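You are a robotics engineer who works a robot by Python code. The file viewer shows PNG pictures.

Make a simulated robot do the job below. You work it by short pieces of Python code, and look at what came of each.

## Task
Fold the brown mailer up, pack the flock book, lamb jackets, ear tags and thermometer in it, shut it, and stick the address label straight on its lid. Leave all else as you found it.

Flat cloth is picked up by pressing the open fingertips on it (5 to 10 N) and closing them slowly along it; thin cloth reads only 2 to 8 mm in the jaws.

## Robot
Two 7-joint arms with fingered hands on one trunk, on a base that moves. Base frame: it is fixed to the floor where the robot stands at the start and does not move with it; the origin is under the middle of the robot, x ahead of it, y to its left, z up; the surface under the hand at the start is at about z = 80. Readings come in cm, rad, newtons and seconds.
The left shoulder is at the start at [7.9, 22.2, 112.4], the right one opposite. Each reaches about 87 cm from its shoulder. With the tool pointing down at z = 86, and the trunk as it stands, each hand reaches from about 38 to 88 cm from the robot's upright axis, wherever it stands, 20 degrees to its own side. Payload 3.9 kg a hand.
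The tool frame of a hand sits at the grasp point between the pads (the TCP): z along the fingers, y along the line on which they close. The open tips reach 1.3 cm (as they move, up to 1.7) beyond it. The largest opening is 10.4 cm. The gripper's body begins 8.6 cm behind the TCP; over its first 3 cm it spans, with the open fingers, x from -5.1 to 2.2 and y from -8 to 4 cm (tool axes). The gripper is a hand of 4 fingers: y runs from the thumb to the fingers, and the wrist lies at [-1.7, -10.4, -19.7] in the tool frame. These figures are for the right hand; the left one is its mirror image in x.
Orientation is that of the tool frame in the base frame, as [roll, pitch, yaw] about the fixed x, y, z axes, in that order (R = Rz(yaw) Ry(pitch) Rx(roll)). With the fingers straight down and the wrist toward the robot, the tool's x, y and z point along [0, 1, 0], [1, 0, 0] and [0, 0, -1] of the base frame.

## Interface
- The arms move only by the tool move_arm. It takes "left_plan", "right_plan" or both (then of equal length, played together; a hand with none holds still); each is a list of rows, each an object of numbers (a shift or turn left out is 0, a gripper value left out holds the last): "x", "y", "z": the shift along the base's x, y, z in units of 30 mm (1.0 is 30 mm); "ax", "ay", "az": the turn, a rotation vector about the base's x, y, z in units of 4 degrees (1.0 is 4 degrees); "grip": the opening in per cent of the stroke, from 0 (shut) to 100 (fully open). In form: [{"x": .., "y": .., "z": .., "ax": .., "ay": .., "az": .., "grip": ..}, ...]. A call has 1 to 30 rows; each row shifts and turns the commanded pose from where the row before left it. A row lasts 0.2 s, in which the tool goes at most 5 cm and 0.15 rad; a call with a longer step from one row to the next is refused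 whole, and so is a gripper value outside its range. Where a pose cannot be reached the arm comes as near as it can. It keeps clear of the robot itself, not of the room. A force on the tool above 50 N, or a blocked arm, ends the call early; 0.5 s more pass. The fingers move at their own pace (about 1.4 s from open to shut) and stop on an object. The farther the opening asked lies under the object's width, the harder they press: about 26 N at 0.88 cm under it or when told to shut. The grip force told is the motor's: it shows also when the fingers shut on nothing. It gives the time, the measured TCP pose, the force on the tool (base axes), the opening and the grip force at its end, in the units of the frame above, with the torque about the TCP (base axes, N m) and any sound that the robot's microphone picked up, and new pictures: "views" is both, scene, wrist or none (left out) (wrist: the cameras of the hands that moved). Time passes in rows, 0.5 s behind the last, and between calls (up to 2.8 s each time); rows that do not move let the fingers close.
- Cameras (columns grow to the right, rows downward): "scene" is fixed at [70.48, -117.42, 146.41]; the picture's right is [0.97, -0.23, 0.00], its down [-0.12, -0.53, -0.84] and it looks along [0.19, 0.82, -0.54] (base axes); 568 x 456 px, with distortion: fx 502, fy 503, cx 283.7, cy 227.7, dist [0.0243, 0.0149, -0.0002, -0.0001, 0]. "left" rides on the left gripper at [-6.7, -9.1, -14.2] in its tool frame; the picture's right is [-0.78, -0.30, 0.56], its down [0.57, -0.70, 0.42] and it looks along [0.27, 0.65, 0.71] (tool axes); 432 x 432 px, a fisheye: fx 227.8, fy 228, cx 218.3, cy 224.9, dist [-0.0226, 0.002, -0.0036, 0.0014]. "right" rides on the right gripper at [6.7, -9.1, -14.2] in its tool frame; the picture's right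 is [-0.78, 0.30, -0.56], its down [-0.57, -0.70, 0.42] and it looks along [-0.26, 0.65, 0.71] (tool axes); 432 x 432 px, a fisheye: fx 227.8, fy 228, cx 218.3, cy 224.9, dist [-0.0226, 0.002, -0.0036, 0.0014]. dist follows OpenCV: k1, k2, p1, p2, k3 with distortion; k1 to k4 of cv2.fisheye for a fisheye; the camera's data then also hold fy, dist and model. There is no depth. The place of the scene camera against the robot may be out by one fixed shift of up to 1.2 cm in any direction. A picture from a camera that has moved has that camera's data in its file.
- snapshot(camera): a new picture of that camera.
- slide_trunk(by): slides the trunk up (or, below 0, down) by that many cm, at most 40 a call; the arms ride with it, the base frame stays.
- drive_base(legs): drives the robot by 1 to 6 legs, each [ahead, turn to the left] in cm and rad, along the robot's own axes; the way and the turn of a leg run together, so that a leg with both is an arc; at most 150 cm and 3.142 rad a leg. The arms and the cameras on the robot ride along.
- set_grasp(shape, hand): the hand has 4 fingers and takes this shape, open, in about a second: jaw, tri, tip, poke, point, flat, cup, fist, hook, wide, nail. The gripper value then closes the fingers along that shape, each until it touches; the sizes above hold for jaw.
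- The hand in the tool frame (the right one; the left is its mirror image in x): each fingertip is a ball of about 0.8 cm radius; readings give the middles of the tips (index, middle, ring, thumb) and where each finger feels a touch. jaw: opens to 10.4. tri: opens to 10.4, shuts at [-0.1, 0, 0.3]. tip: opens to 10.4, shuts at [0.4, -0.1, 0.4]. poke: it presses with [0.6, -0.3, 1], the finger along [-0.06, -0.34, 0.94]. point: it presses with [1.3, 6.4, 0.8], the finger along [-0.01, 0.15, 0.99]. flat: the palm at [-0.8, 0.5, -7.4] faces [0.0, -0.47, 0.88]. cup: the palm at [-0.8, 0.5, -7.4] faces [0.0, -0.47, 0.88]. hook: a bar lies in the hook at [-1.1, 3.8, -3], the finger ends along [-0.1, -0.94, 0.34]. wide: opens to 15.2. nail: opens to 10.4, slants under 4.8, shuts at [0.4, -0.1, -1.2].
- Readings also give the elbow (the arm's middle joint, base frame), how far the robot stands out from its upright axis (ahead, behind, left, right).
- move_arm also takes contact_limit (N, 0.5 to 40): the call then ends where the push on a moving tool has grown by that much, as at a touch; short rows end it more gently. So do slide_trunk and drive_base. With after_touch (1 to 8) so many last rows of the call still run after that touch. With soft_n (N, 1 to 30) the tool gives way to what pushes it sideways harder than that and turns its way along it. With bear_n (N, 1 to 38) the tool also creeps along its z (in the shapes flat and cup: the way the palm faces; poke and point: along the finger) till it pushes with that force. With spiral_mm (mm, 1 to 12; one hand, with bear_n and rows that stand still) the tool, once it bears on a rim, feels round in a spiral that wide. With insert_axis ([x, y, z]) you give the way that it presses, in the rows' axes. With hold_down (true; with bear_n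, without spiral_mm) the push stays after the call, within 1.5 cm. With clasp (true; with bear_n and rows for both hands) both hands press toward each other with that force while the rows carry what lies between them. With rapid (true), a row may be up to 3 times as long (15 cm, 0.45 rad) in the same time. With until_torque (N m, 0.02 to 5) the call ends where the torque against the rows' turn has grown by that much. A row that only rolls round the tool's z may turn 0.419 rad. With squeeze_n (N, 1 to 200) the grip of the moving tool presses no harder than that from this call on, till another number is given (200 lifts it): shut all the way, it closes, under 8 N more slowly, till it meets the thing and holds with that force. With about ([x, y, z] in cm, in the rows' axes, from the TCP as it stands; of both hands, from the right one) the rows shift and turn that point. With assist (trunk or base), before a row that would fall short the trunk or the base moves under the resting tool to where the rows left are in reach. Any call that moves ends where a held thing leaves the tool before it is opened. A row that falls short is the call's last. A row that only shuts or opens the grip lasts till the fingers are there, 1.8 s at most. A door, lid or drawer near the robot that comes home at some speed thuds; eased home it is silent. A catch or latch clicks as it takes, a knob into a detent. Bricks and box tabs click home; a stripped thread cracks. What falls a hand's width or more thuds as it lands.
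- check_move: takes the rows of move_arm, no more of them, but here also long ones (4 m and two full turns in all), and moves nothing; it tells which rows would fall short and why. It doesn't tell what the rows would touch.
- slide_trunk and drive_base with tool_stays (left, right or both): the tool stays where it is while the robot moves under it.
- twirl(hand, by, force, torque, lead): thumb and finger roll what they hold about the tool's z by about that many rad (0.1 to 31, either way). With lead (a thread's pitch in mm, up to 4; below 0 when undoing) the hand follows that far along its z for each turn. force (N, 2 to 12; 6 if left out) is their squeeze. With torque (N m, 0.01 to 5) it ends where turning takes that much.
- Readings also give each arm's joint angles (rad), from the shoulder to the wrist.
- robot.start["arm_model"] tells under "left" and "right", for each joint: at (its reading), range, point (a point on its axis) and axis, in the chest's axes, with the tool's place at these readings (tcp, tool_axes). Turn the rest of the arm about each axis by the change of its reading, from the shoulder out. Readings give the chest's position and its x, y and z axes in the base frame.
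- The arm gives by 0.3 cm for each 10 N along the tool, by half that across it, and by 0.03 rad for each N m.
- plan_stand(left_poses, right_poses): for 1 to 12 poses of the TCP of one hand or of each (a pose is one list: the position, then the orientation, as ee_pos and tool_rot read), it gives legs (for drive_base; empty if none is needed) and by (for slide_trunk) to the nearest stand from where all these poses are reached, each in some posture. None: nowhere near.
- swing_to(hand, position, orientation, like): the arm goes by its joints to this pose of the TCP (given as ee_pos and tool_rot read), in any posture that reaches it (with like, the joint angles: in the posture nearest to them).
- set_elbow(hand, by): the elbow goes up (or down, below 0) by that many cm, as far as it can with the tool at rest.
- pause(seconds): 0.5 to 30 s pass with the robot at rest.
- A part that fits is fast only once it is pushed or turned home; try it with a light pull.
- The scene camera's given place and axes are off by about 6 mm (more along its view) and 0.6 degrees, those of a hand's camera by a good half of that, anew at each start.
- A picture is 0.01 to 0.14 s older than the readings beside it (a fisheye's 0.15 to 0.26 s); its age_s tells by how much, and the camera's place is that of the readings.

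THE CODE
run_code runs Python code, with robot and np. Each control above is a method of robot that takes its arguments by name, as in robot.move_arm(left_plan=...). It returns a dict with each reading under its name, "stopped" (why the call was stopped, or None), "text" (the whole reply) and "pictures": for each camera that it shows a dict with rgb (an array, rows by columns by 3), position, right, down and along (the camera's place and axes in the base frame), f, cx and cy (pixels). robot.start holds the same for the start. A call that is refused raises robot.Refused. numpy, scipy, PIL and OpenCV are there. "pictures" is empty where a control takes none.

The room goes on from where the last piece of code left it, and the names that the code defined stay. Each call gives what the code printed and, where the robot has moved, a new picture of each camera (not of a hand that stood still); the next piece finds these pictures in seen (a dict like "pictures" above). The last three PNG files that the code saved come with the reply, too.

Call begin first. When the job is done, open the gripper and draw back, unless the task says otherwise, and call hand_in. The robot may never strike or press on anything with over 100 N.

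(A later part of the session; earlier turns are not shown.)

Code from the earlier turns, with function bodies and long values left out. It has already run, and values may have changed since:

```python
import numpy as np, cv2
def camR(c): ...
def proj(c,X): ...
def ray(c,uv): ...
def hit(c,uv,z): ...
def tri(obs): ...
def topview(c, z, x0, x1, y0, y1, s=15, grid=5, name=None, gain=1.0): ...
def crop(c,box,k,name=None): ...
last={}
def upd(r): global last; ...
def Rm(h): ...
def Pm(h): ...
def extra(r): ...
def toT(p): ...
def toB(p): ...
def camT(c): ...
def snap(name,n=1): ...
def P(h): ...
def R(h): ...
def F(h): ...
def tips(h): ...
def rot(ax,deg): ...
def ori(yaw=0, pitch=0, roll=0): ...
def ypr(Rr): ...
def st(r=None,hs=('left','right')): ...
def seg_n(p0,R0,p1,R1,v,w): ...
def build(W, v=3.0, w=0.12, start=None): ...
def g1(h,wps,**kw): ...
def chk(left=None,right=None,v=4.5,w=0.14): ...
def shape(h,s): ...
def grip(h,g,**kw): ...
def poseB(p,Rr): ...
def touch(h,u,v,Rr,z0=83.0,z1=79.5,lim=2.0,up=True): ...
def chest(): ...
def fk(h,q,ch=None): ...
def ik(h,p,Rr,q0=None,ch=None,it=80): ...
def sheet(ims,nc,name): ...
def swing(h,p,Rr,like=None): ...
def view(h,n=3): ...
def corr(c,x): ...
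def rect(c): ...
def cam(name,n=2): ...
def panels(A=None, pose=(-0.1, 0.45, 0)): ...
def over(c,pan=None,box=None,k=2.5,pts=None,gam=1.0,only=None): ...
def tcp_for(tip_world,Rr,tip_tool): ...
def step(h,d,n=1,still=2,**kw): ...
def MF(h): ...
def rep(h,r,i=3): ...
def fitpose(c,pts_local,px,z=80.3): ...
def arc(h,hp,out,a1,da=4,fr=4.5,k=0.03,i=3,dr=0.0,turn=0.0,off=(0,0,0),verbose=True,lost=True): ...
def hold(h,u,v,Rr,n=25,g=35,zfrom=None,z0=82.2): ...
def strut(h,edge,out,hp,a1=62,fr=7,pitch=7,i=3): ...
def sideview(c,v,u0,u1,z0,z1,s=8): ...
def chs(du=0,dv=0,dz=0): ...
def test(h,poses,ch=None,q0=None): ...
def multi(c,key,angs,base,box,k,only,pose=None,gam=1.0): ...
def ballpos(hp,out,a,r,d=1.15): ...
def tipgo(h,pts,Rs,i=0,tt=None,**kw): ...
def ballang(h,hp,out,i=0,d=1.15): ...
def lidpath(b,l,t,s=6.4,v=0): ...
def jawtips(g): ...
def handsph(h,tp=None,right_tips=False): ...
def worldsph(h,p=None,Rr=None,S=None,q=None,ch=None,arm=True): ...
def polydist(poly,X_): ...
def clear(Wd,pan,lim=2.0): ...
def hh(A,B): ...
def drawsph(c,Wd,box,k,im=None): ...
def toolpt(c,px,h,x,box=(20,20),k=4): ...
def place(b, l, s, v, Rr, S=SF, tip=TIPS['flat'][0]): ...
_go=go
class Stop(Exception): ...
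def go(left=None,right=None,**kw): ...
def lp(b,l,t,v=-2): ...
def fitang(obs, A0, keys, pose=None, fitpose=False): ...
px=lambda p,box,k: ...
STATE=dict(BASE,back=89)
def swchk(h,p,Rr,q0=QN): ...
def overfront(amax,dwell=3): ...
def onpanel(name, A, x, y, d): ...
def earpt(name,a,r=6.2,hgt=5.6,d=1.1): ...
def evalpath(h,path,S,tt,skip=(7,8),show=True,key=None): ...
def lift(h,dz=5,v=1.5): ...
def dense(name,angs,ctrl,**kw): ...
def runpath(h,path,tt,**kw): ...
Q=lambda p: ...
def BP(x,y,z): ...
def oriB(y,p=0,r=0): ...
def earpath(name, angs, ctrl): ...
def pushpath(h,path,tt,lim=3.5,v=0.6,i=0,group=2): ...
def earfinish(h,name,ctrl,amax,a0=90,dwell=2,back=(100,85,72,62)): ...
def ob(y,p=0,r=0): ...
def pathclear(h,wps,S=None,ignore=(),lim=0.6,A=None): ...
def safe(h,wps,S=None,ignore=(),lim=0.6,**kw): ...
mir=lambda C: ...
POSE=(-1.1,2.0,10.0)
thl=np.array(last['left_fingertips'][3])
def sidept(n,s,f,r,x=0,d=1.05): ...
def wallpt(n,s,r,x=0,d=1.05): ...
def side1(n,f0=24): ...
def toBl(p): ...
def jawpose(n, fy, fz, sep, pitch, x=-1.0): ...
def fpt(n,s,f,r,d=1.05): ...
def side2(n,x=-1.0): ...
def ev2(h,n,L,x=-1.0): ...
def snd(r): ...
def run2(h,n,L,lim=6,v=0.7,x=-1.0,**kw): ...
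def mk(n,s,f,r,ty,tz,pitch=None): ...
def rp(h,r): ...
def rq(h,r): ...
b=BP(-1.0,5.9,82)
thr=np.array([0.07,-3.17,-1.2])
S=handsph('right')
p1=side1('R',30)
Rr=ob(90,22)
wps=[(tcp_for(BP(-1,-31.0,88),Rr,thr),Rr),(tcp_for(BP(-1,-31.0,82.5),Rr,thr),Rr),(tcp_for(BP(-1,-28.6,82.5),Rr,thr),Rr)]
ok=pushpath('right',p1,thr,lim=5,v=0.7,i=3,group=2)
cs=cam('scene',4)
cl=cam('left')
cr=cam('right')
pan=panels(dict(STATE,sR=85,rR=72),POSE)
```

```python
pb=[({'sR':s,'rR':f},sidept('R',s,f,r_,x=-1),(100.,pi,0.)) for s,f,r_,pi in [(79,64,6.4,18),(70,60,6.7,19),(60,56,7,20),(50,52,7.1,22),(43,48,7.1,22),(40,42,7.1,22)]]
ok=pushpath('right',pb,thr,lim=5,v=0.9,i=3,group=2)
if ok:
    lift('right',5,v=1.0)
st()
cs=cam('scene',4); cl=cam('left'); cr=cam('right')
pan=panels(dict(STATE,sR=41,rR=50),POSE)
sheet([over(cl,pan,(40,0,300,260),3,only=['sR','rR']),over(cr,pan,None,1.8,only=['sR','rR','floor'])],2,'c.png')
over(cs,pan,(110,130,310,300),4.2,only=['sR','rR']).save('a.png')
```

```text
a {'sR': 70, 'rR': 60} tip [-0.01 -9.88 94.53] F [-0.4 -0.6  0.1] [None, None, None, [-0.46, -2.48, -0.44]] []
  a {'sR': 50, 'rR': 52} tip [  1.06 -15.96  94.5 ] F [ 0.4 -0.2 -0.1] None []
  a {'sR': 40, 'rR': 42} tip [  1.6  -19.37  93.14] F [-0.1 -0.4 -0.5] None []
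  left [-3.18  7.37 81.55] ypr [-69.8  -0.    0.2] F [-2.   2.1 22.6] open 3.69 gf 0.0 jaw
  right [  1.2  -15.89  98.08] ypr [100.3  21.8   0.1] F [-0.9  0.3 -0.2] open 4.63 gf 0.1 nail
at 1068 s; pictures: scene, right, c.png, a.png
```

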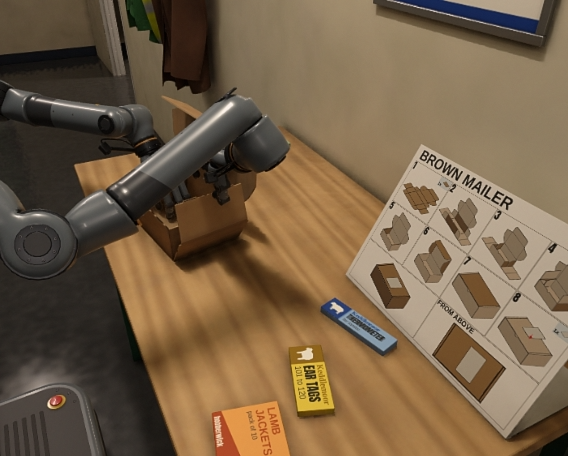

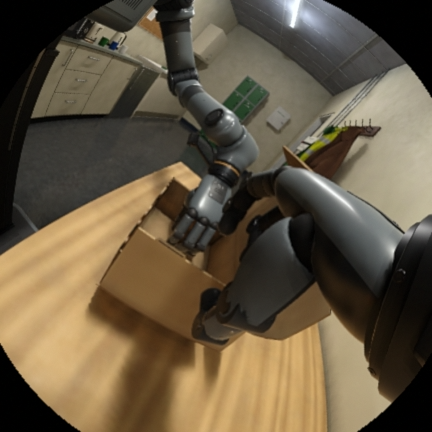

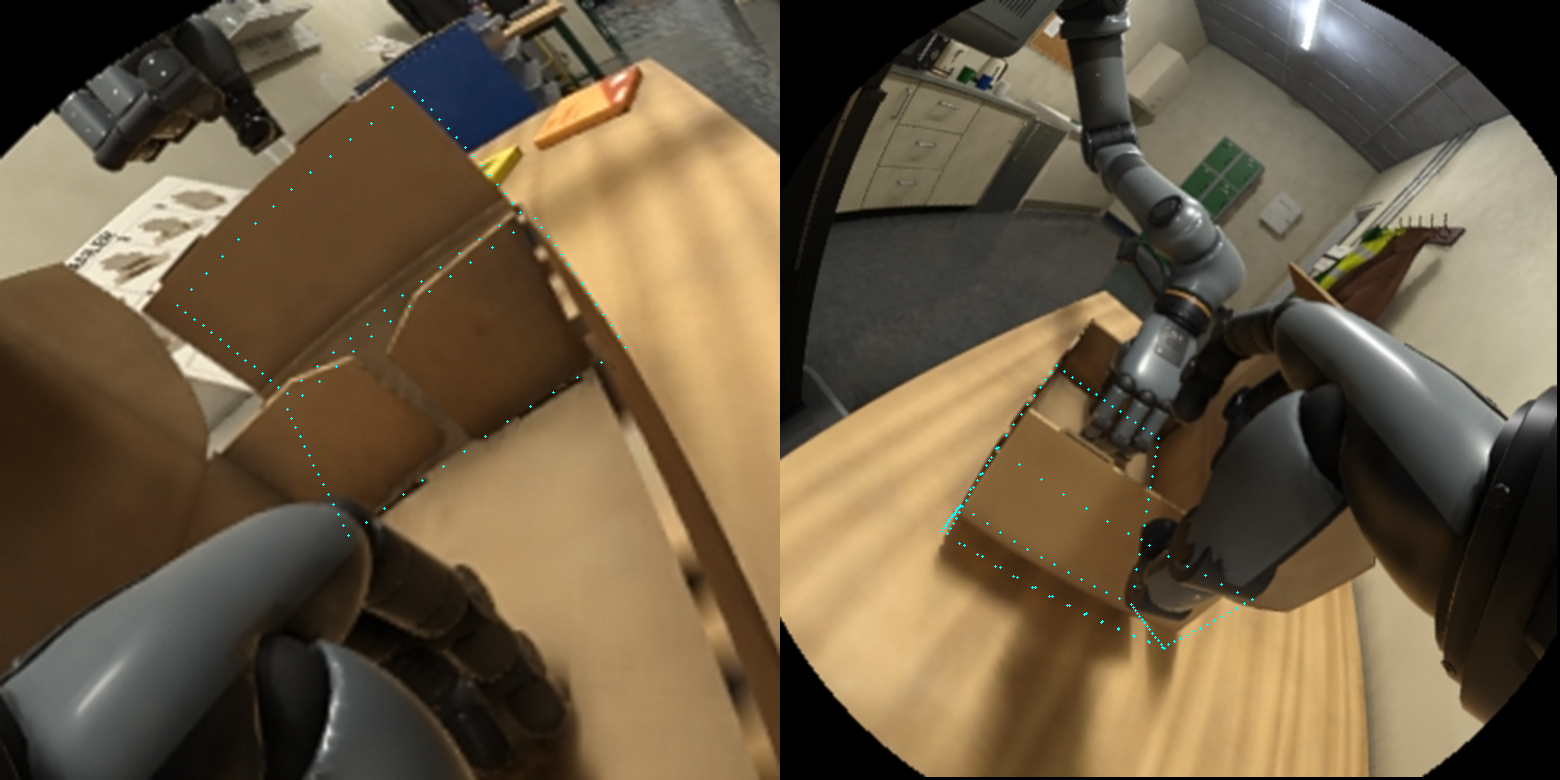

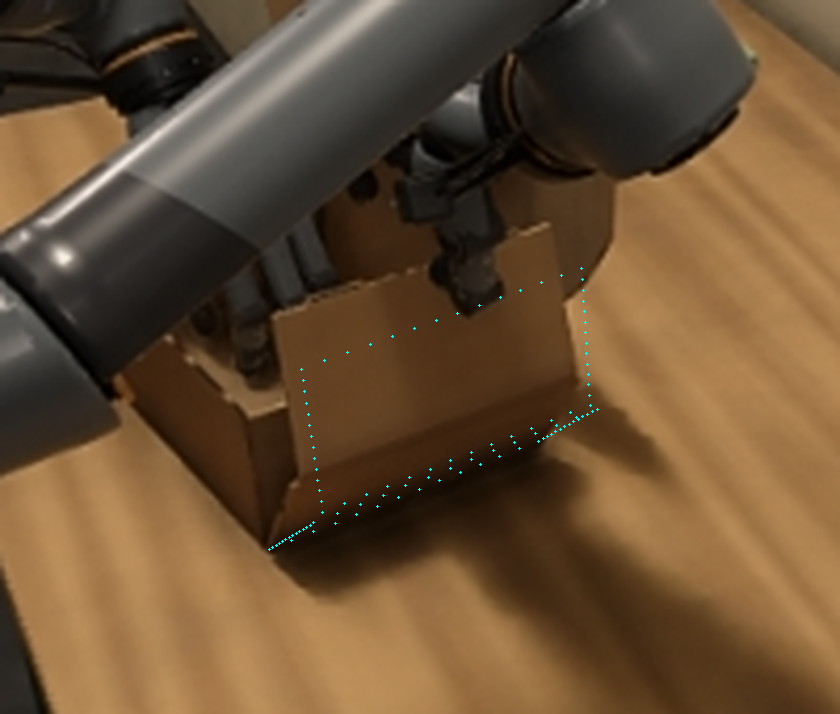

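```python
STATE.update(sR=57,rR=50)
h='right'
R2=[]
for s,f,r_,sep,pi in [(56,49,6,12,27),(62,56,6,12,27),(70,62,6,12,26),(80,66,6,12,25),(87,70,5.9,12,24)]:
    y,z=fpt('R',s,f,r_); R2.append((dict(sR=s,rR=f),y,z,sep,pi))
ev2('right','R',R2)
p,Rr,g=jawpose('R',20,98,12,27)
safe('right',[(p+[0,0,3],Rr)],v=2.0)
shape('right','jaw'); st(None,('right',))
p,Rr,g=jawpose('R',18.2,93.8,12,27)
safe('right',[(p,Rr,100)],v=1.5,contact_limit=4)
ok=run2('right','R',R2)
Ra=[mk('R',87,74,5.8,18,87.2),mk('R',87,76,5.8,17,87.2),mk('R',87,78,5.8,16,87.2),mk('R',88,80,5.8,15,87.2),mk('R',88,82,5.8,14.5,87.2),mk('R',89,90,5.8,14.3,87.0),mk('R',89,100,5.8,14.2,86.8)]
if ok: ok=run2('right','R',Ra,lim=5,squeeze_n=12)
st()
cl=cam('left'); cr=cam('right')
pan=panels(dict(STATE,sR=89,rR=100),POSE)
sheet([over(cl,pan,(20,0,280,260),3,only=['sR','rR']),over(cr,pan,None,1.8,only=['sR','rR'])],2,'c.png')
```

```text
{'sR': 56, 'rR': 49} f 17.0 93.8 th [ -1.  -27.8  88.6] g 100 ik 0.0 0 [ 0.6  0.8 -0.4  1.2  2.  -1.6 -1.5] {'rR': (-0.1, 17)} hh 17.6
{'sR': 62, 'rR': 56} f 14.8 93.9 th [ -1.  -25.6  88.8] g 100 ik 0.0 0 [ 0.6  0.8 -0.4  1.2  2.  -1.6 -1.5] {'rR': (-0.1, 17)} hh 15.5
{'sR': 70, 'rR': 62} f 12.3 93.7 th [ -1.  -23.2  88.8] g 100 ik 0.0 0 [ 0.6  0.7 -0.4  1.3  2.  -1.5 -1.4] {'rR': (-0.1, 17)} hh 13.0
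{'sR': 80, 'rR': 66} f 9.6 93.1 th [ -1.  -20.6  88.3] g 100 ik 0.0 0 [ 0.6  0.7 -0.4  1.4  1.9 -1.5 -1.4] {'rR': (-0.1, 17)} hh 10.2
{'sR': 87, 'rR': 70} f 7.9 92.2 th [ -1.  -19.   87.6] g 100 ik 0.0 0 [ 0.6  0.7 -0.4  1.4  1.9 -1.4 -1.4] {'rR': (-0.1, 17)} hh 8.4
  right [  2.26 -23.46  98.58] ypr [99.9 27.  -0.1] F [-0.6  0.6  0.1] open 9.31 gf 0.0 jaw
{'sR': 56, 'rR': 49} mid [  0.2 -16.9  94.1] th [ -0.9 -27.7  88.7] F [ 0.7  0.1 -0.2] gf 0.0 None []
{'sR': 62, 'rR': 56} mid [  0.1 -14.9  93.8] th [ -1.1 -25.7  88.6] F [-0.  -0.3 -0.1] gf 0.0 [None, [-1.3, 6.24, 1.15], None, None] []
{'sR': 70, 'rR': 62} mid [  0.1 -12.2  93.8] th [ -0.9 -23.1  88.8] F [-0.7 -0.6 -0.5] gf 0.1 [None, [-1.58, 6.28, 1.18], None, None] []
{'sR': 80, 'rR': 66} mid [ 0.2 -9.5 93.3] th [ -1.  -20.5  88.5] F [0.9 0.5 0.3] gf 0.2 [None, [-1.12, 6.28, 1.18], None, None] []
{'sR': 87, 'rR': 70} mid [ 0.4 -8.1 92.3] th [ -0.8 -19.1  87.6] F [ 1.2 -1.1  1. ] gf 0.1 [None, [-0.9, 6.29, 1.24], None, None] []
{'sR': 87, 'rR': 74} mid [ 0.2 -7.8 91.7] th [ -1.  -17.9  87.4] F [ 0.8 -0.9  2.4] gf 0.0 [None, [-1.28, 5.57, 1.35], None, None] []
{'sR': 87, 'rR': 76} mid [-0.1 -7.6 91.6] th [ -1.2 -15.7  87.8] F [0.3 0.4 2.6] gf 0.0 [[1.04, 4.73, 1.19], None, None, None] []
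{'sR': 87, 'rR': 78} mid [ 0.1 -7.5 91.4] th [ -1.  -15.8  87.3] F [-1.6  1.4  1.8] gf 0.2 [None, [-1.08, 4.89, 1.31], None, None] []
{'sR': 88, 'rR': 80} mid [ 0.2 -7.4 91.1] th [ -1.  -14.3  87.5] F [1.  0.  2.3] gf 0.0 [None, [-1.36, 4.26, 1.31], None, None] []
{'sR': 88, 'rR': 82} mid [ 0.  -7.2 90.9] th [ -1.1 -14.5  87.3] F [ 0.  -0.4  1. ] gf 0.0 [None, [-1.1, 3.96, 1.3], None, None] []
{'sR': 89, 'rR': 90} mid [ 0.1 -6.9 90. ] th [ -1.1 -14.5  87. ] F [-0.5 -0.7  1.2] gf 0.1 [None, [-0.9, 3.99, 1.28], None, None] []
{'sR': 89, 'rR': 100} mid [ 0.1 -6.5 89. ] th [ -1.1 -14.3  86.8] F [0.5 0.6 1.9] gf 0.1 [None, [-1.15, 3.94, 1.27], None, None] []
  left [-3.05  7.24 81.53] ypr [-69.9   0.1   0.2] F [-0.2  0.5 21.5] open 3.7 gf 0.0 jaw
  right [-0.29 -8.45 88.33] ypr [99.8 16.  -0.1] F [0.4 0.6 1.9] open 6.43 gf 0.1 jaw
at 1087 s; pictures: scene, right, c.png
```

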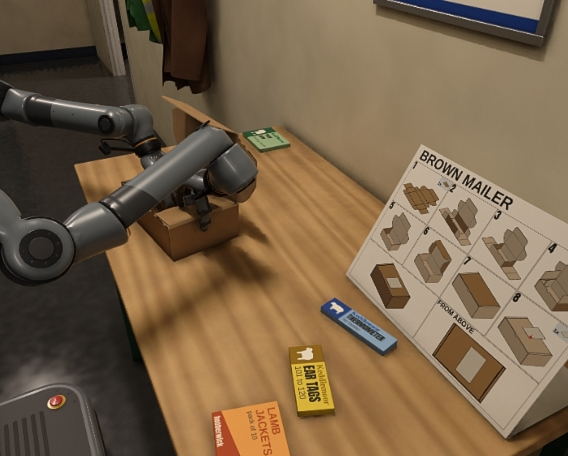

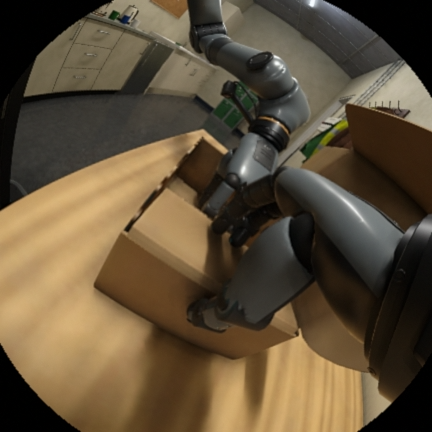

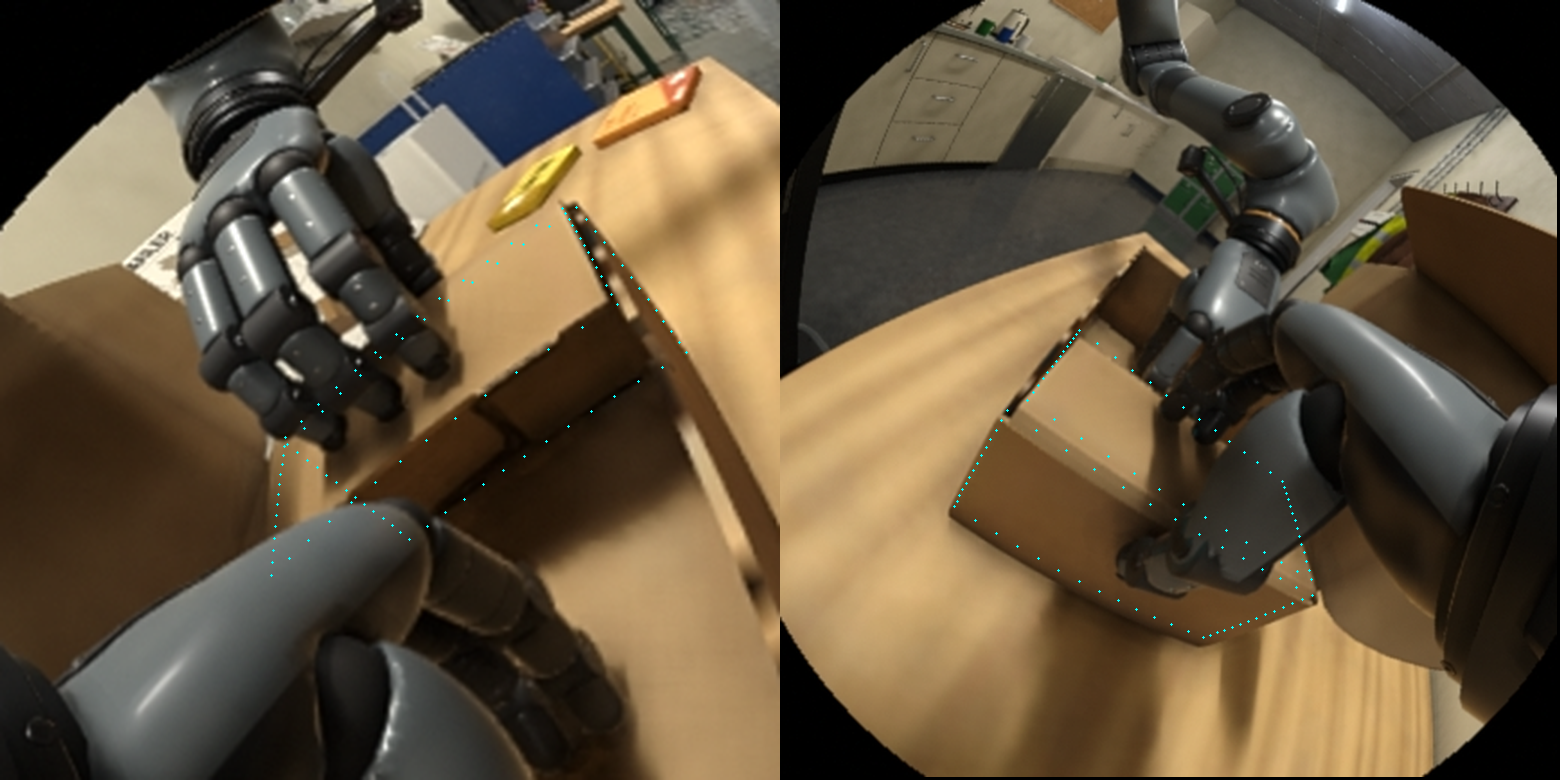

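```python
def run2q(h,n,L,lim=6,v=0.7,x=-1.0,**kw):
    for a,y,z,sep,pi in L:
        p,Rr,g=jawpose(n,y,z,sep,pi,x)
        r=_go(**{h:[(p,Rr,g)]},v=v,w=0.06,contact_limit=lim,quiet=True,**kw); rq(h,r)
        if r['stopped'] and 'held thing' not in r['stopped']: return False
    return True
Rb=[mk('R',89,108,5.7,14.1,86.5),mk('R',89,116,5.6,14.1,86.2),mk('R',89,124,5.4,14.1,85.8),mk('R',89,132,5.2,14.2,85.4),mk('R',89,140,5.0,14.3,85,2),mk('R',89,148,4.9,14.3,85,0),mk('R',89,155,4.8,14.4,85,0),mk('R',89,162,4.7,14.4,85,0)]
ok=run2q('right','R',Rb,lim=5,squeeze_n=15)
if ok:
    r=_go(right=[(BP(-1,-12.65,84.5),ob(90,0))],v=0.3,quiet=True); rq(h,r)
    r=upd(robot.move_arm(right_plan=[{'grip':0.}]+[{}]*12,squeeze_n=18)); rq(h,r)
cl=cam('left'); cr=cam('right')
sheet([over(cl,None,(60,20,260,220),3.9,gam=0.6),crop(cr,(80,140,310,370),3.4)],2,'c.png')
```

```text
t 1087.7 tcp [ -0.9  -10.75  87.76] idx [-1.9 -7.4 88.1] th [ -0.9 -14.1  86.7] F [ 0.  -2.2  2.5] open 5.35 gf 2.6 [[0.91, 3.0, 0.93], [-1.2, 3.34, 1.24], None, [0.02, -2.81, 0.57]] []
t 1088.6 tcp [ -0.86 -10.49  86.97] idx [-1.9 -7.  87.2] th [ -0.9 -14.2  86.1] F [ 0.3 -1.1  2.6] open 5.67 gf 0.2 [[0.96, 3.11, 0.91], [-1.07, 3.55, 1.24], None, [0.06, -3.03, 0.36]] []
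t 1089.3 tcp [ -1.11 -10.81  86.8 ] idx [-2.1 -7.5 86.8] th [ -1.  -14.1  86.1] F [ 1.7 -0.8  2.7] open 5.17 gf 5.0 [[0.99, 2.91, 0.89], None, None, [-0.14, -2.72, 0.33]] []
t 1090.2 tcp [ -1.11 -10.97  86.08] idx [-2.1 -8.  86. ] th [ -1.1 -14.1  85.5] F [-1.6 -0.7  2.6] open 4.74 gf 0.8 [[1.04, 2.5, 0.79], None, [-3.22, 2.18, 0.51], [-0.02, -2.5, 0.33]] []
t 1091.1 tcp [ -1.   -11.31  85.71] idx [-1.9 -8.5 85.4] th [ -1.  -14.1  85.4] F [-1.5 -1.3  1. ] open 4.02 gf 3.2 [[0.91, 2.36, 0.78], None, None, [-0.05, -2.11, 0.3]] []
t 1091.8 tcp [ -0.93 -11.58  85.46] idx [-1.8 -8.9 85.1] th [ -0.9 -14.   85.2] F [-1.1 -2.1  1.1] open 3.78 gf 4.3 [[0.9, 2.08, 0.75], None, None, [-0.1, -1.9, 0.21]] []
t 1092.5 tcp [ -0.92 -11.79  85.28] idx [-1.9 -9.4 84.9] th [ -0.8 -14.1  85.1] F [-0.8 -0.8  1.9] open 3.39 gf 2.7 [[0.86, 1.77, 0.69], None, None, [-0.12, -1.57, 0.19]] []
t 1093.2 tcp [ -0.97 -12.18  84.86] idx [ -1.9 -10.1  84.5] th [ -0.8 -14.1  84.7] F [-0.4 -1.2  2.3] open 2.89 gf 3.4 [[0.89, 1.55, 0.6], None, None, [-0.03, -1.24, 0.24]] []
t 1094.4 tcp [ -1.04 -12.39  84.49] idx [ -1.9 -10.   84.1] th [ -1.  -14.7  84.2] F [-0.5  1.1  1.3] open 2.98 gf 0.1 [[0.87, 1.67, 0.51], [-1.08, 1.68, 0.6], None, None] ['stopped in row 2 (right hand): the held thing left the tool; the commanded pose is now the measured one']
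t 1098.1 tcp [ -1.1  -12.87  84.39] idx [ -2.  -11.3  84. ] th [ -1.1 -13.8  84.2] F [-1.  -7.5  0. ] open 1.68 gf 17.7 [[0.78, 1.03, 0.36], [-1.07, 0.99, 0.35], [-3.13, 0.85, 0.12], [0.01, -0.42, 0.22]] []
at 1098 s; pictures: scene, right, c.png
```

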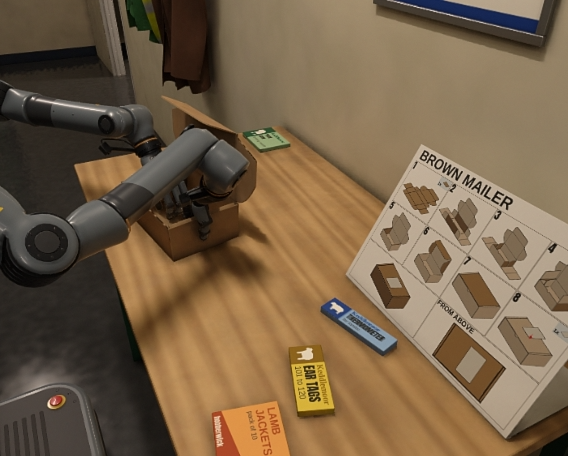

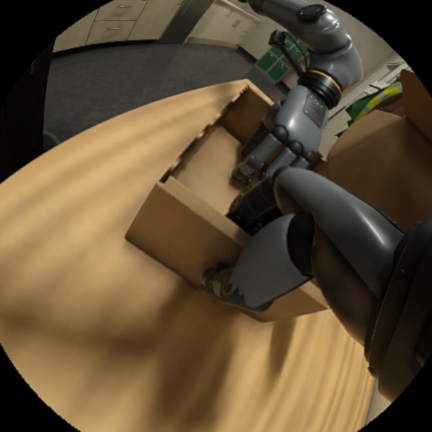

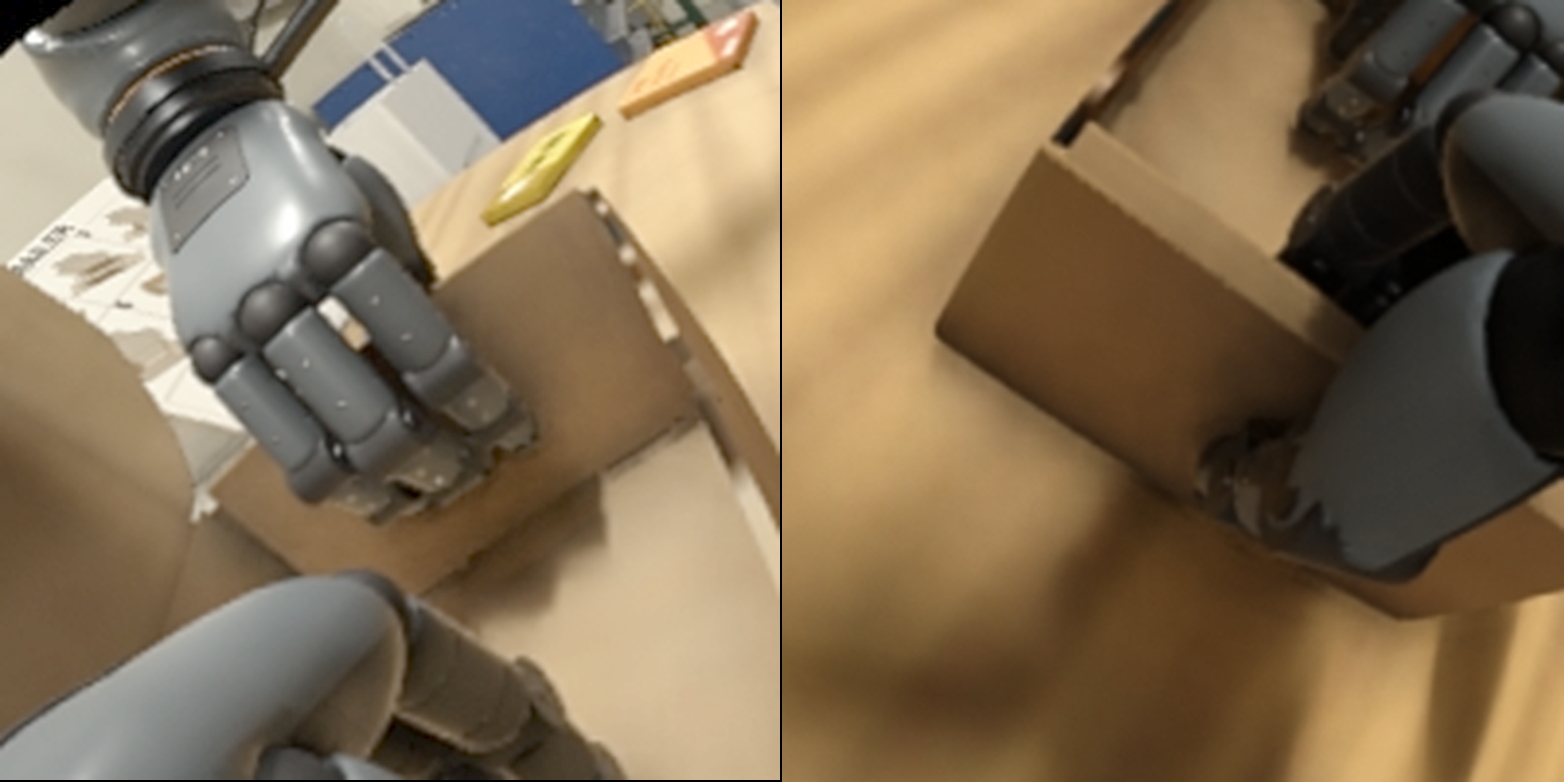

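```python
p=toBl(P(h))
r=_go(right=[(BP(p[0],p[1]-0.2,p[2]),None),None],v=0.3,quiet=True); rq(h,r)
r=upd(robot.move_arm(right_plan=[{'grip':0.}]+[{}]*10,squeeze_n=30)); rq(h,r)
cl=cam('left'); cr=cam('right')
sheet([over(cl,None,(60,20,260,220),3.9,gam=0.6),crop(cr,(80,140,310,370),3.4)],2,'c.png')
```

```text
t 1099.0 tcp [ -1.12 -12.91  84.38] idx [ -2.  -11.4  84. ] th [ -1.1 -13.9  84.2] F [ 0.3 -5.7 -0.3] open 1.68 gf 17.9 [[0.78, 1.01, 0.35], [-1.16, 0.99, 0.19], [-3.07, 0.9, 0.11], [0.03, -0.41, 0.24]] []
t 1101.4 tcp [ -1.01 -13.1   84.28] idx [ -1.8 -11.8  84. ] th [ -1.  -13.9  84.2] F [ 0.7 -7.8  0.3] open 1.31 gf 26.0 [[0.78, 0.76, 0.31], [-1.1, 0.87, 0.23], [-3.15, 0.82, -0.06], [-0.06, -0.2, 0.14]] []
at 1101 s; pictures: scene, right, c.png
```

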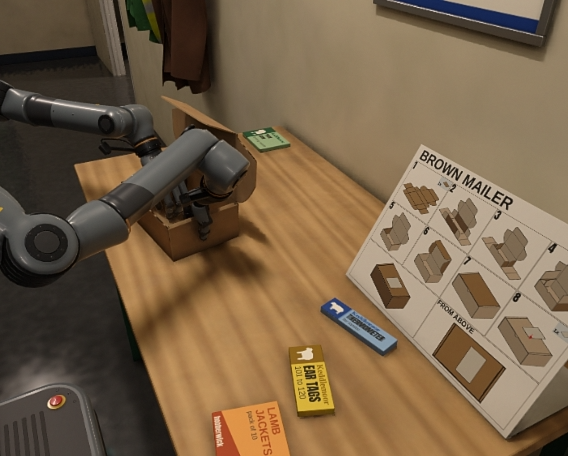

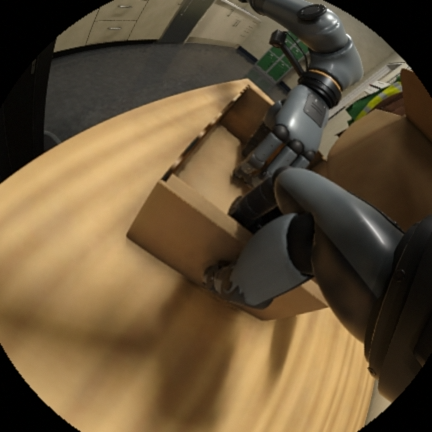

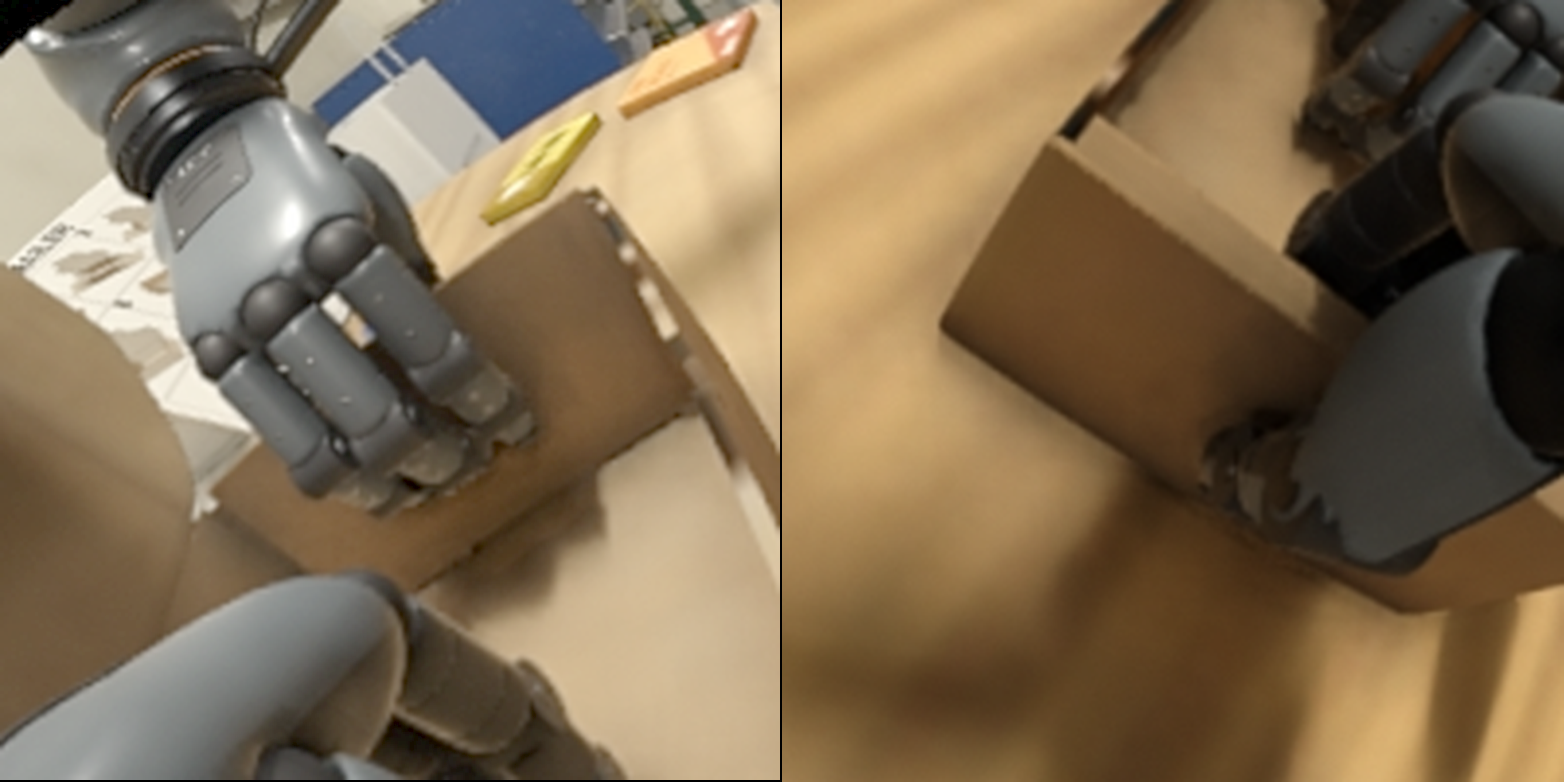

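```python
r=upd(robot.move_arm(right_plan=[{'grip':55.}]+[{}]*2)); rq(h,r)
r=_go(right=[(BP(-1,-12.7,84.6),ob(90,0),55)],v=0.8,quiet=True); rq(h,r)
lift('right',7.5,v=1.2)
STATE.update(sR=88,rR=155)
r=go(right=[(BP(-1,-13.6,93),ob(90,0))],v=1.2,quiet=True)
shape('right','tip'); r=grip('right',50)
r=go(right=[(BP(-1.2,-13.0,90),ob(90,0))],v=1.0,quiet=True); rq(h,r)
r=go(right=[(BP(-1.2,-13.0,86.9),ob(90,0))],v=0.5,quiet=True,contact_limit=4); rq(h,r)
if not r['stopped']:
    r=_go(right=[(BP(-1.2,-13.1,86.7),ob(90,0),25),None],v=0.3,quiet=True); rq(h,r)
    r=_go(right=[(BP(-1.2,-13.15,86.6),ob(90,0),13),None,None],v=0.3,quiet=True); rq(h,r)
    r=_go(right=[(BP(-1.2,-13.15,85.2),ob(90,0))],v=0.15,quiet=True,contact_limit=5); rq(h,r)
cl=cam('left'); cr=cam('right')
sheet([over(cl,None,(60,20,260,220),3.9,gam=0.6),crop(cr,(80,140,310,370),3.4)],2,'c.png')
```

```text
t 1105.0 tcp [ -1.07 -13.34  84.2 ] idx [-2.  -9.8 83.8] th [ -1.1 -17.1  83.9] F [ 1.   2.3 -0.4] open 5.78 gf 0.1 [[1.01, 3.02, 0.76], [-1.07, 3.03, 0.71], None, None] []
t 1106.0 tcp [ -0.96 -12.06  84.76] idx [-1.9 -8.5 84.4] th [ -1.  -15.8  84.5] F [ 0.3 -0.6  0.7] open 5.78 gf 0.1 None []
t 1112.2 tcp [ -1.22 -13.12  89.92] idx [-2.3 -9.8 89.5] th [ -1.2 -16.6  89.7] F [0.1 0.7 0.4] open 5.22 gf 0.1 None []
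t 1114.1 tcp [ -1.07 -12.94  87.13] idx [-2.1 -9.7 86.7] th [ -1.1 -16.5  86.9] F [-0.6 -0.1  1.3] open 5.25 gf 0.1 [[1.01, 2.8, 0.92], None, None, None] []
t 1115.2 tcp [ -1.13 -12.9   86.68] idx [ -2.  -10.1  86.3] th [ -1.2 -15.2  86.5] F [0.7 3.4 0.7] open 3.82 gf 5.4 [[0.89, 2.21, 0.71], [-1.15, -0.15, -2.43], None, None] []
t 1116.3 tcp [ -1.2  -13.16  86.52] idx [ -2.1 -11.1  86.1] th [ -1.1 -14.8  86.4] F [-0.5  5.8  1.7] open 2.78 gf 5.3 [[0.89, 1.52, 0.54], [-1.04, 0.14, -2.49], None, None] []
t 1117.7 tcp [ -1.27 -13.    86.42] idx [ -2.1 -11.5  86.1] th [ -1.2 -14.1  86.3] F [-1.   4.   1.8] open 2.05 gf 10.4 [[0.81, 1.04, 0.4], [-1.11, 0.18, -2.54], None, [0.04, -0.34, 0.11]] ["stopped in row 5 (right hand): the force on the tool changed by as much as was asked; the commanded pose now lies on the row's line, as far along as the tool got"]
at 1118 s; pictures: scene, right, c.png
```

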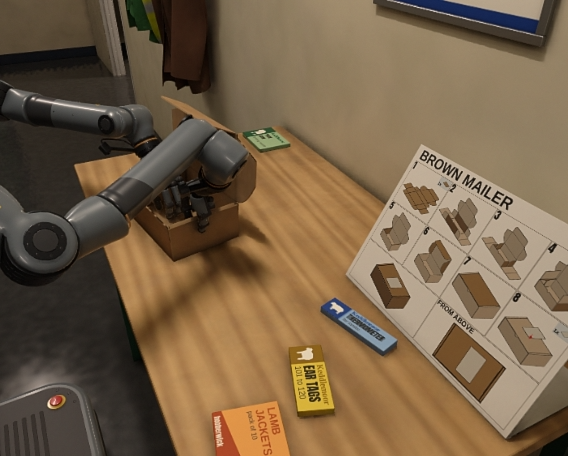

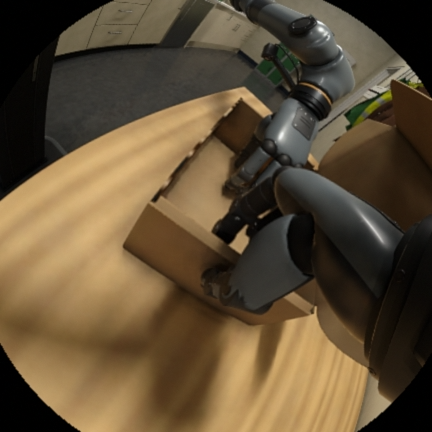

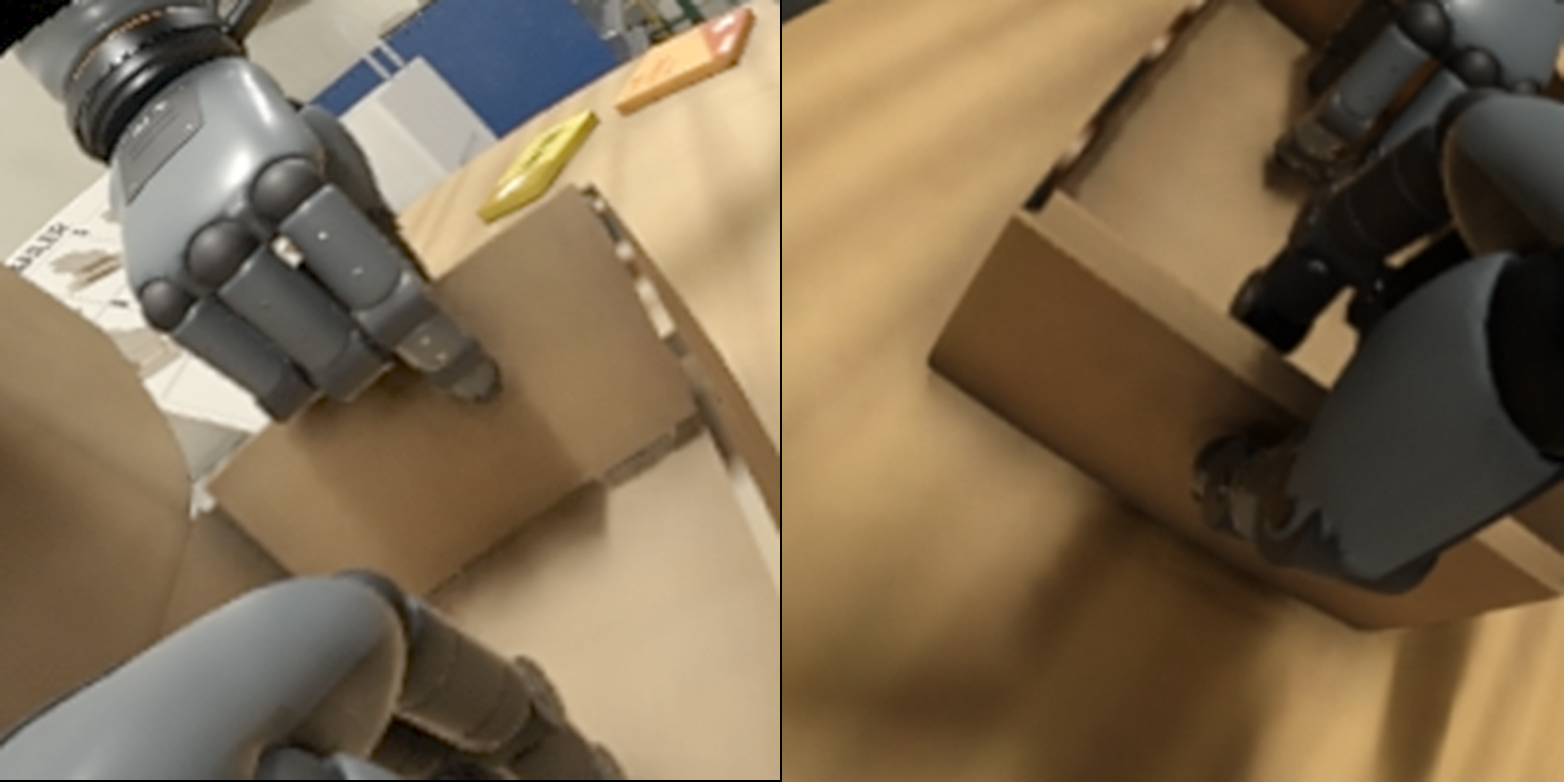

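```python
r=_go(right=[(BP(-1.2,-13.15,86.75),ob(90,0))],v=0.2,quiet=True); rq(h,r)
r=upd(robot.move_arm(right_plan=[{'grip':0.}]+[{}]*8,squeeze_n=30)); rq(h,r)
cl=cam('left'); cr=cam('right')
sheet([over(cl,None,(60,20,260,220),3.9,gam=0.6),crop(cr,(80,140,310,370),3.4)],2,'c.png')
```

```text
t 1119.2 tcp [ -1.28 -13.31  86.68] idx [ -2.1 -11.7  86.3] th [ -1.3 -14.2  86.6] F [-0.4  5.5 -2.6] open 1.54 gf 3.3 [[0.77, 1.04, 0.49], None, None, None] []
t 1122.1 tcp [ -1.31 -13.55  86.66] idx [ -2.1 -12.   86.2] th [ -1.4 -13.9  86.6] F [-0.4  2.3 -0.6] open 0.86 gf 26.0 [[0.81, 1.09, 0.45], None, None, [0.06, 0.22, 0.13]] []
at 1122 s; pictures: scene, right, c.png
```

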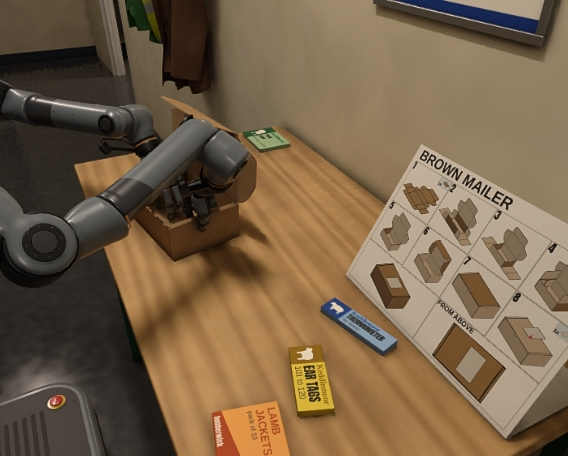

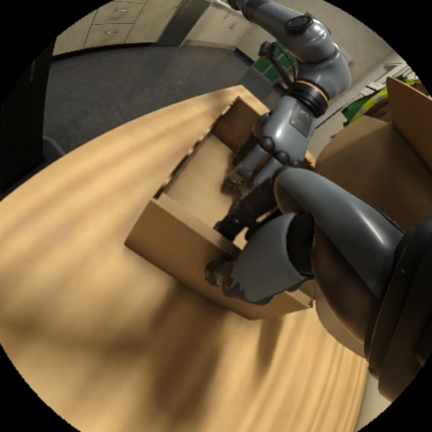

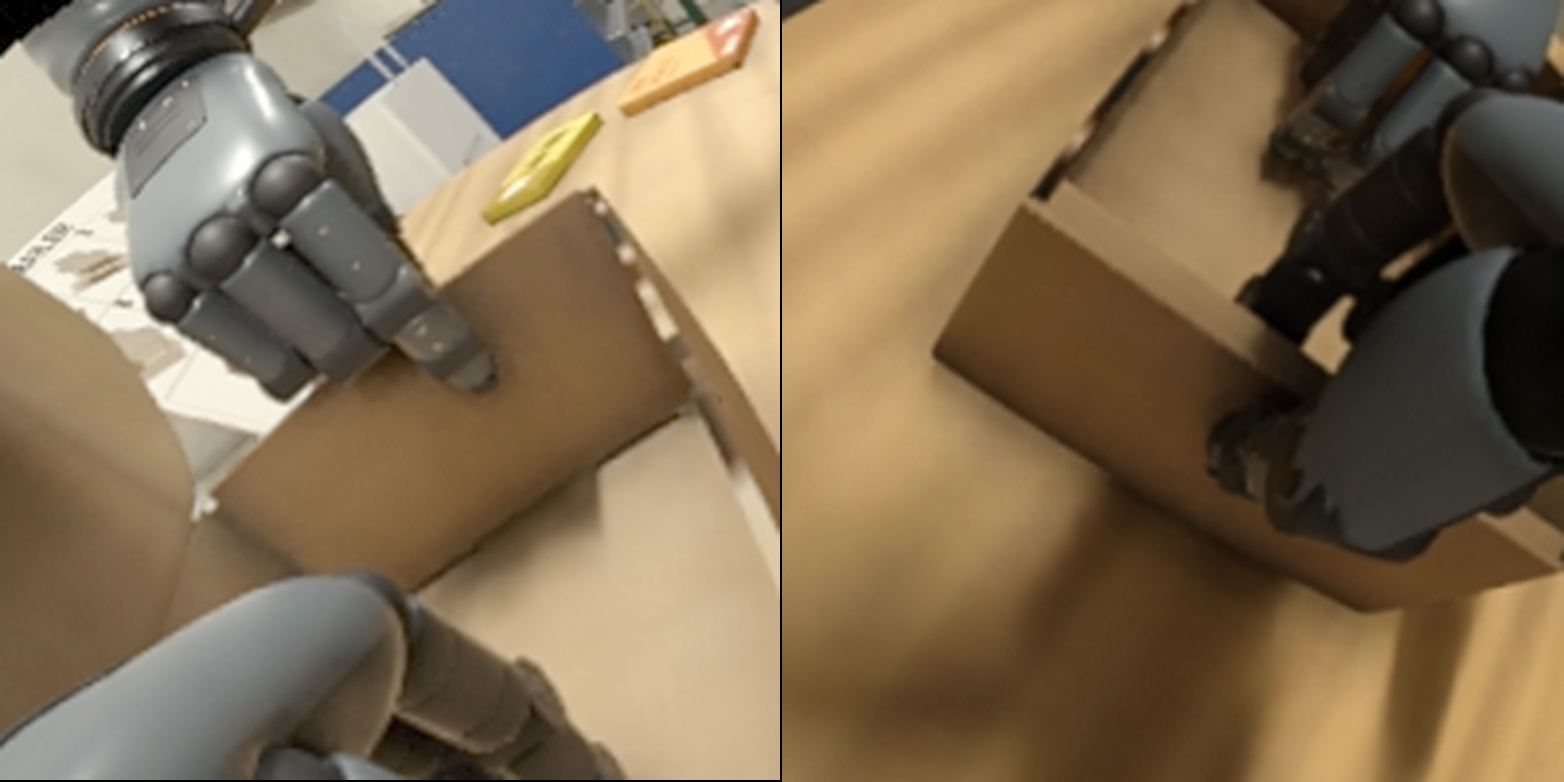

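```python
r=upd(robot.move_arm(right_plan=[{'grip':0.}]+[{}]*2,squeeze_n=10)); rq(h,r)
r=upd(robot.move_arm(right_plan=[{}]*16,bear_n=24)); rq(h,r)
cl=cam('left'); cr=cam('right')
sheet([over(cl,None,(60,20,260,220),3.9,gam=0.6),crop(cr,(80,140,310,370),3.4)],2,'c.png')
```

```text
t 1123.2 tcp [ -1.16 -13.44  86.59] idx [ -2.  -11.9  86.1] th [ -1.1 -14.   86.5] F [-1.1  1.3 -0.1] open 0.85 gf 10.8 [[0.8, 1.04, 0.43], None, None, [0.06, 0.11, 0.18]] []
t 1126.9 tcp [ -1.   -13.3   86.16] idx [ -1.8 -12.   85.8] th [ -0.9 -14.   85.9] F [-3.6  0.7 22.7] open 0.9 gf 10.3 [[0.78, 0.87, 0.41], [-1.09, 0.65, -2.91], None, [0.04, -0.11, 0.21]] []
at 1127 s; pictures: scene, right, c.png
```

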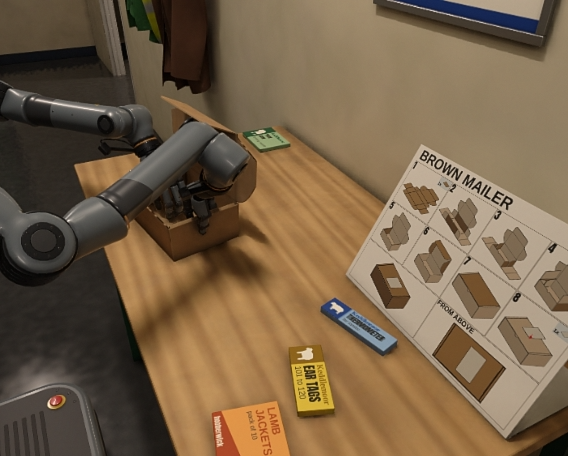

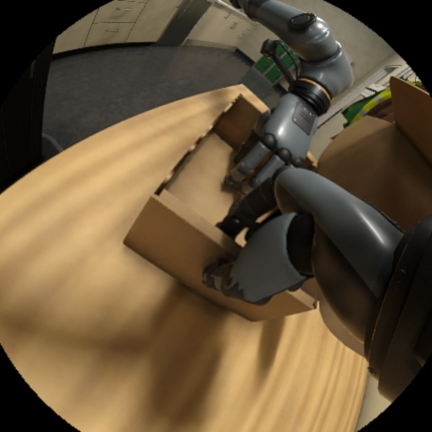

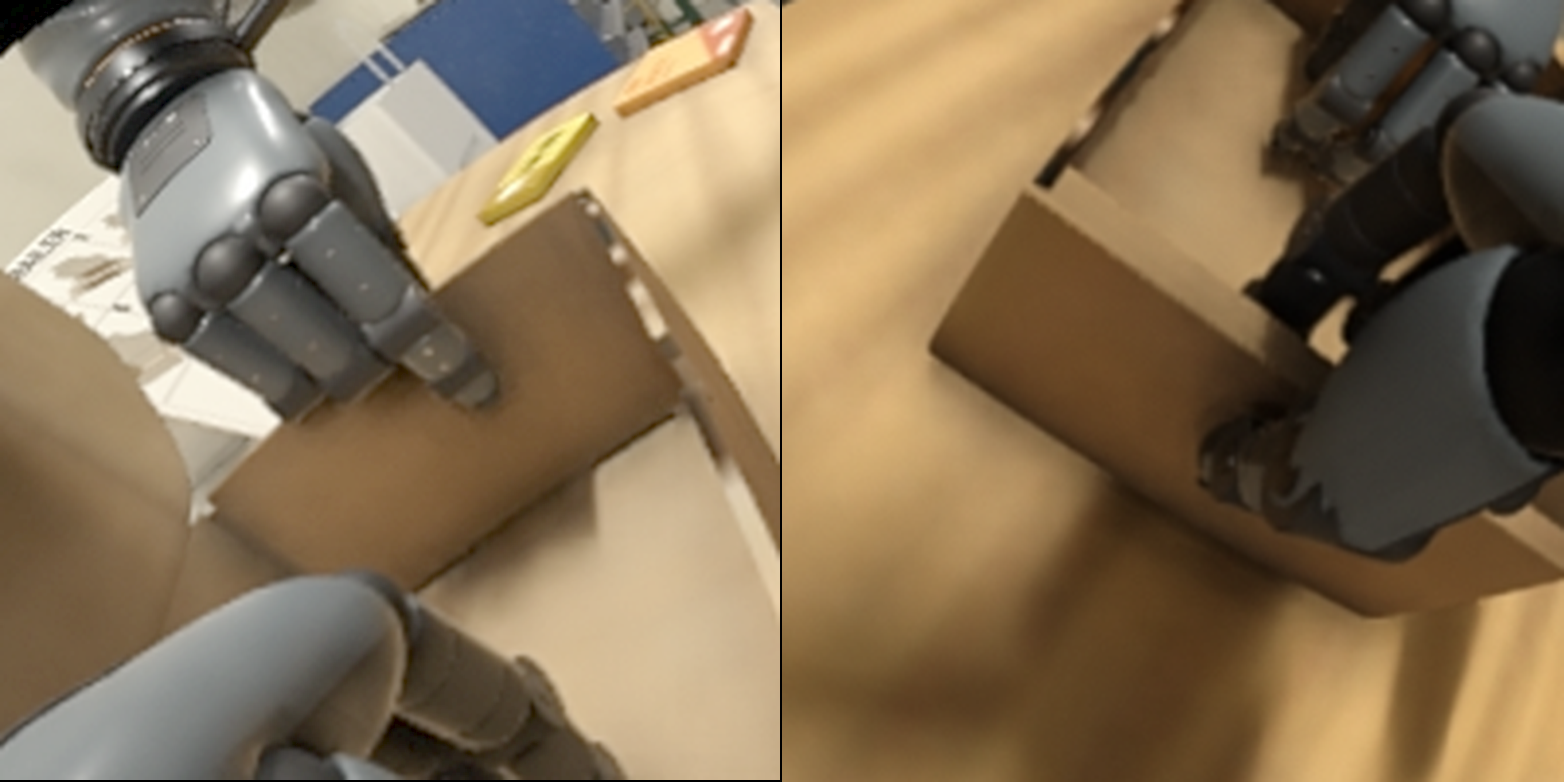

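```python
r=upd(robot.move_arm(right_plan=[{'grip':12.}]+[{}]*12,bear_n=25)); rq(h,r); print(last['right_fingertips'],last['right_wrist_torque'])
cl=cam('left'); cr=cam('right')
sheet([over(cl,None,(60,20,260,220),3.9,gam=0.6),crop(cr,(80,140,310,370),3.4)],2,'c.png')
```

```text
t 1130.0 tcp [ -1.17 -13.29  85.8 ] idx [ -2.  -11.8  85.4] th [ -1.1 -14.2  85.5] F [-2.5  1.1 21.9] open 1.3 gf 0.0 [[0.75, 0.92, 0.44], [-1.1, 0.57, -2.86], None, [0.0, -0.24, 0.19]] []
[[0.79, 1.47, 0.43], [-1.16, -0.27, -5.88], [-3.03, -0.4, -6.48], [-0.03, -0.87, 0.27]] [0.17, -0.3, 0.03]
at 1130 s; pictures: scene, right, c.png
```

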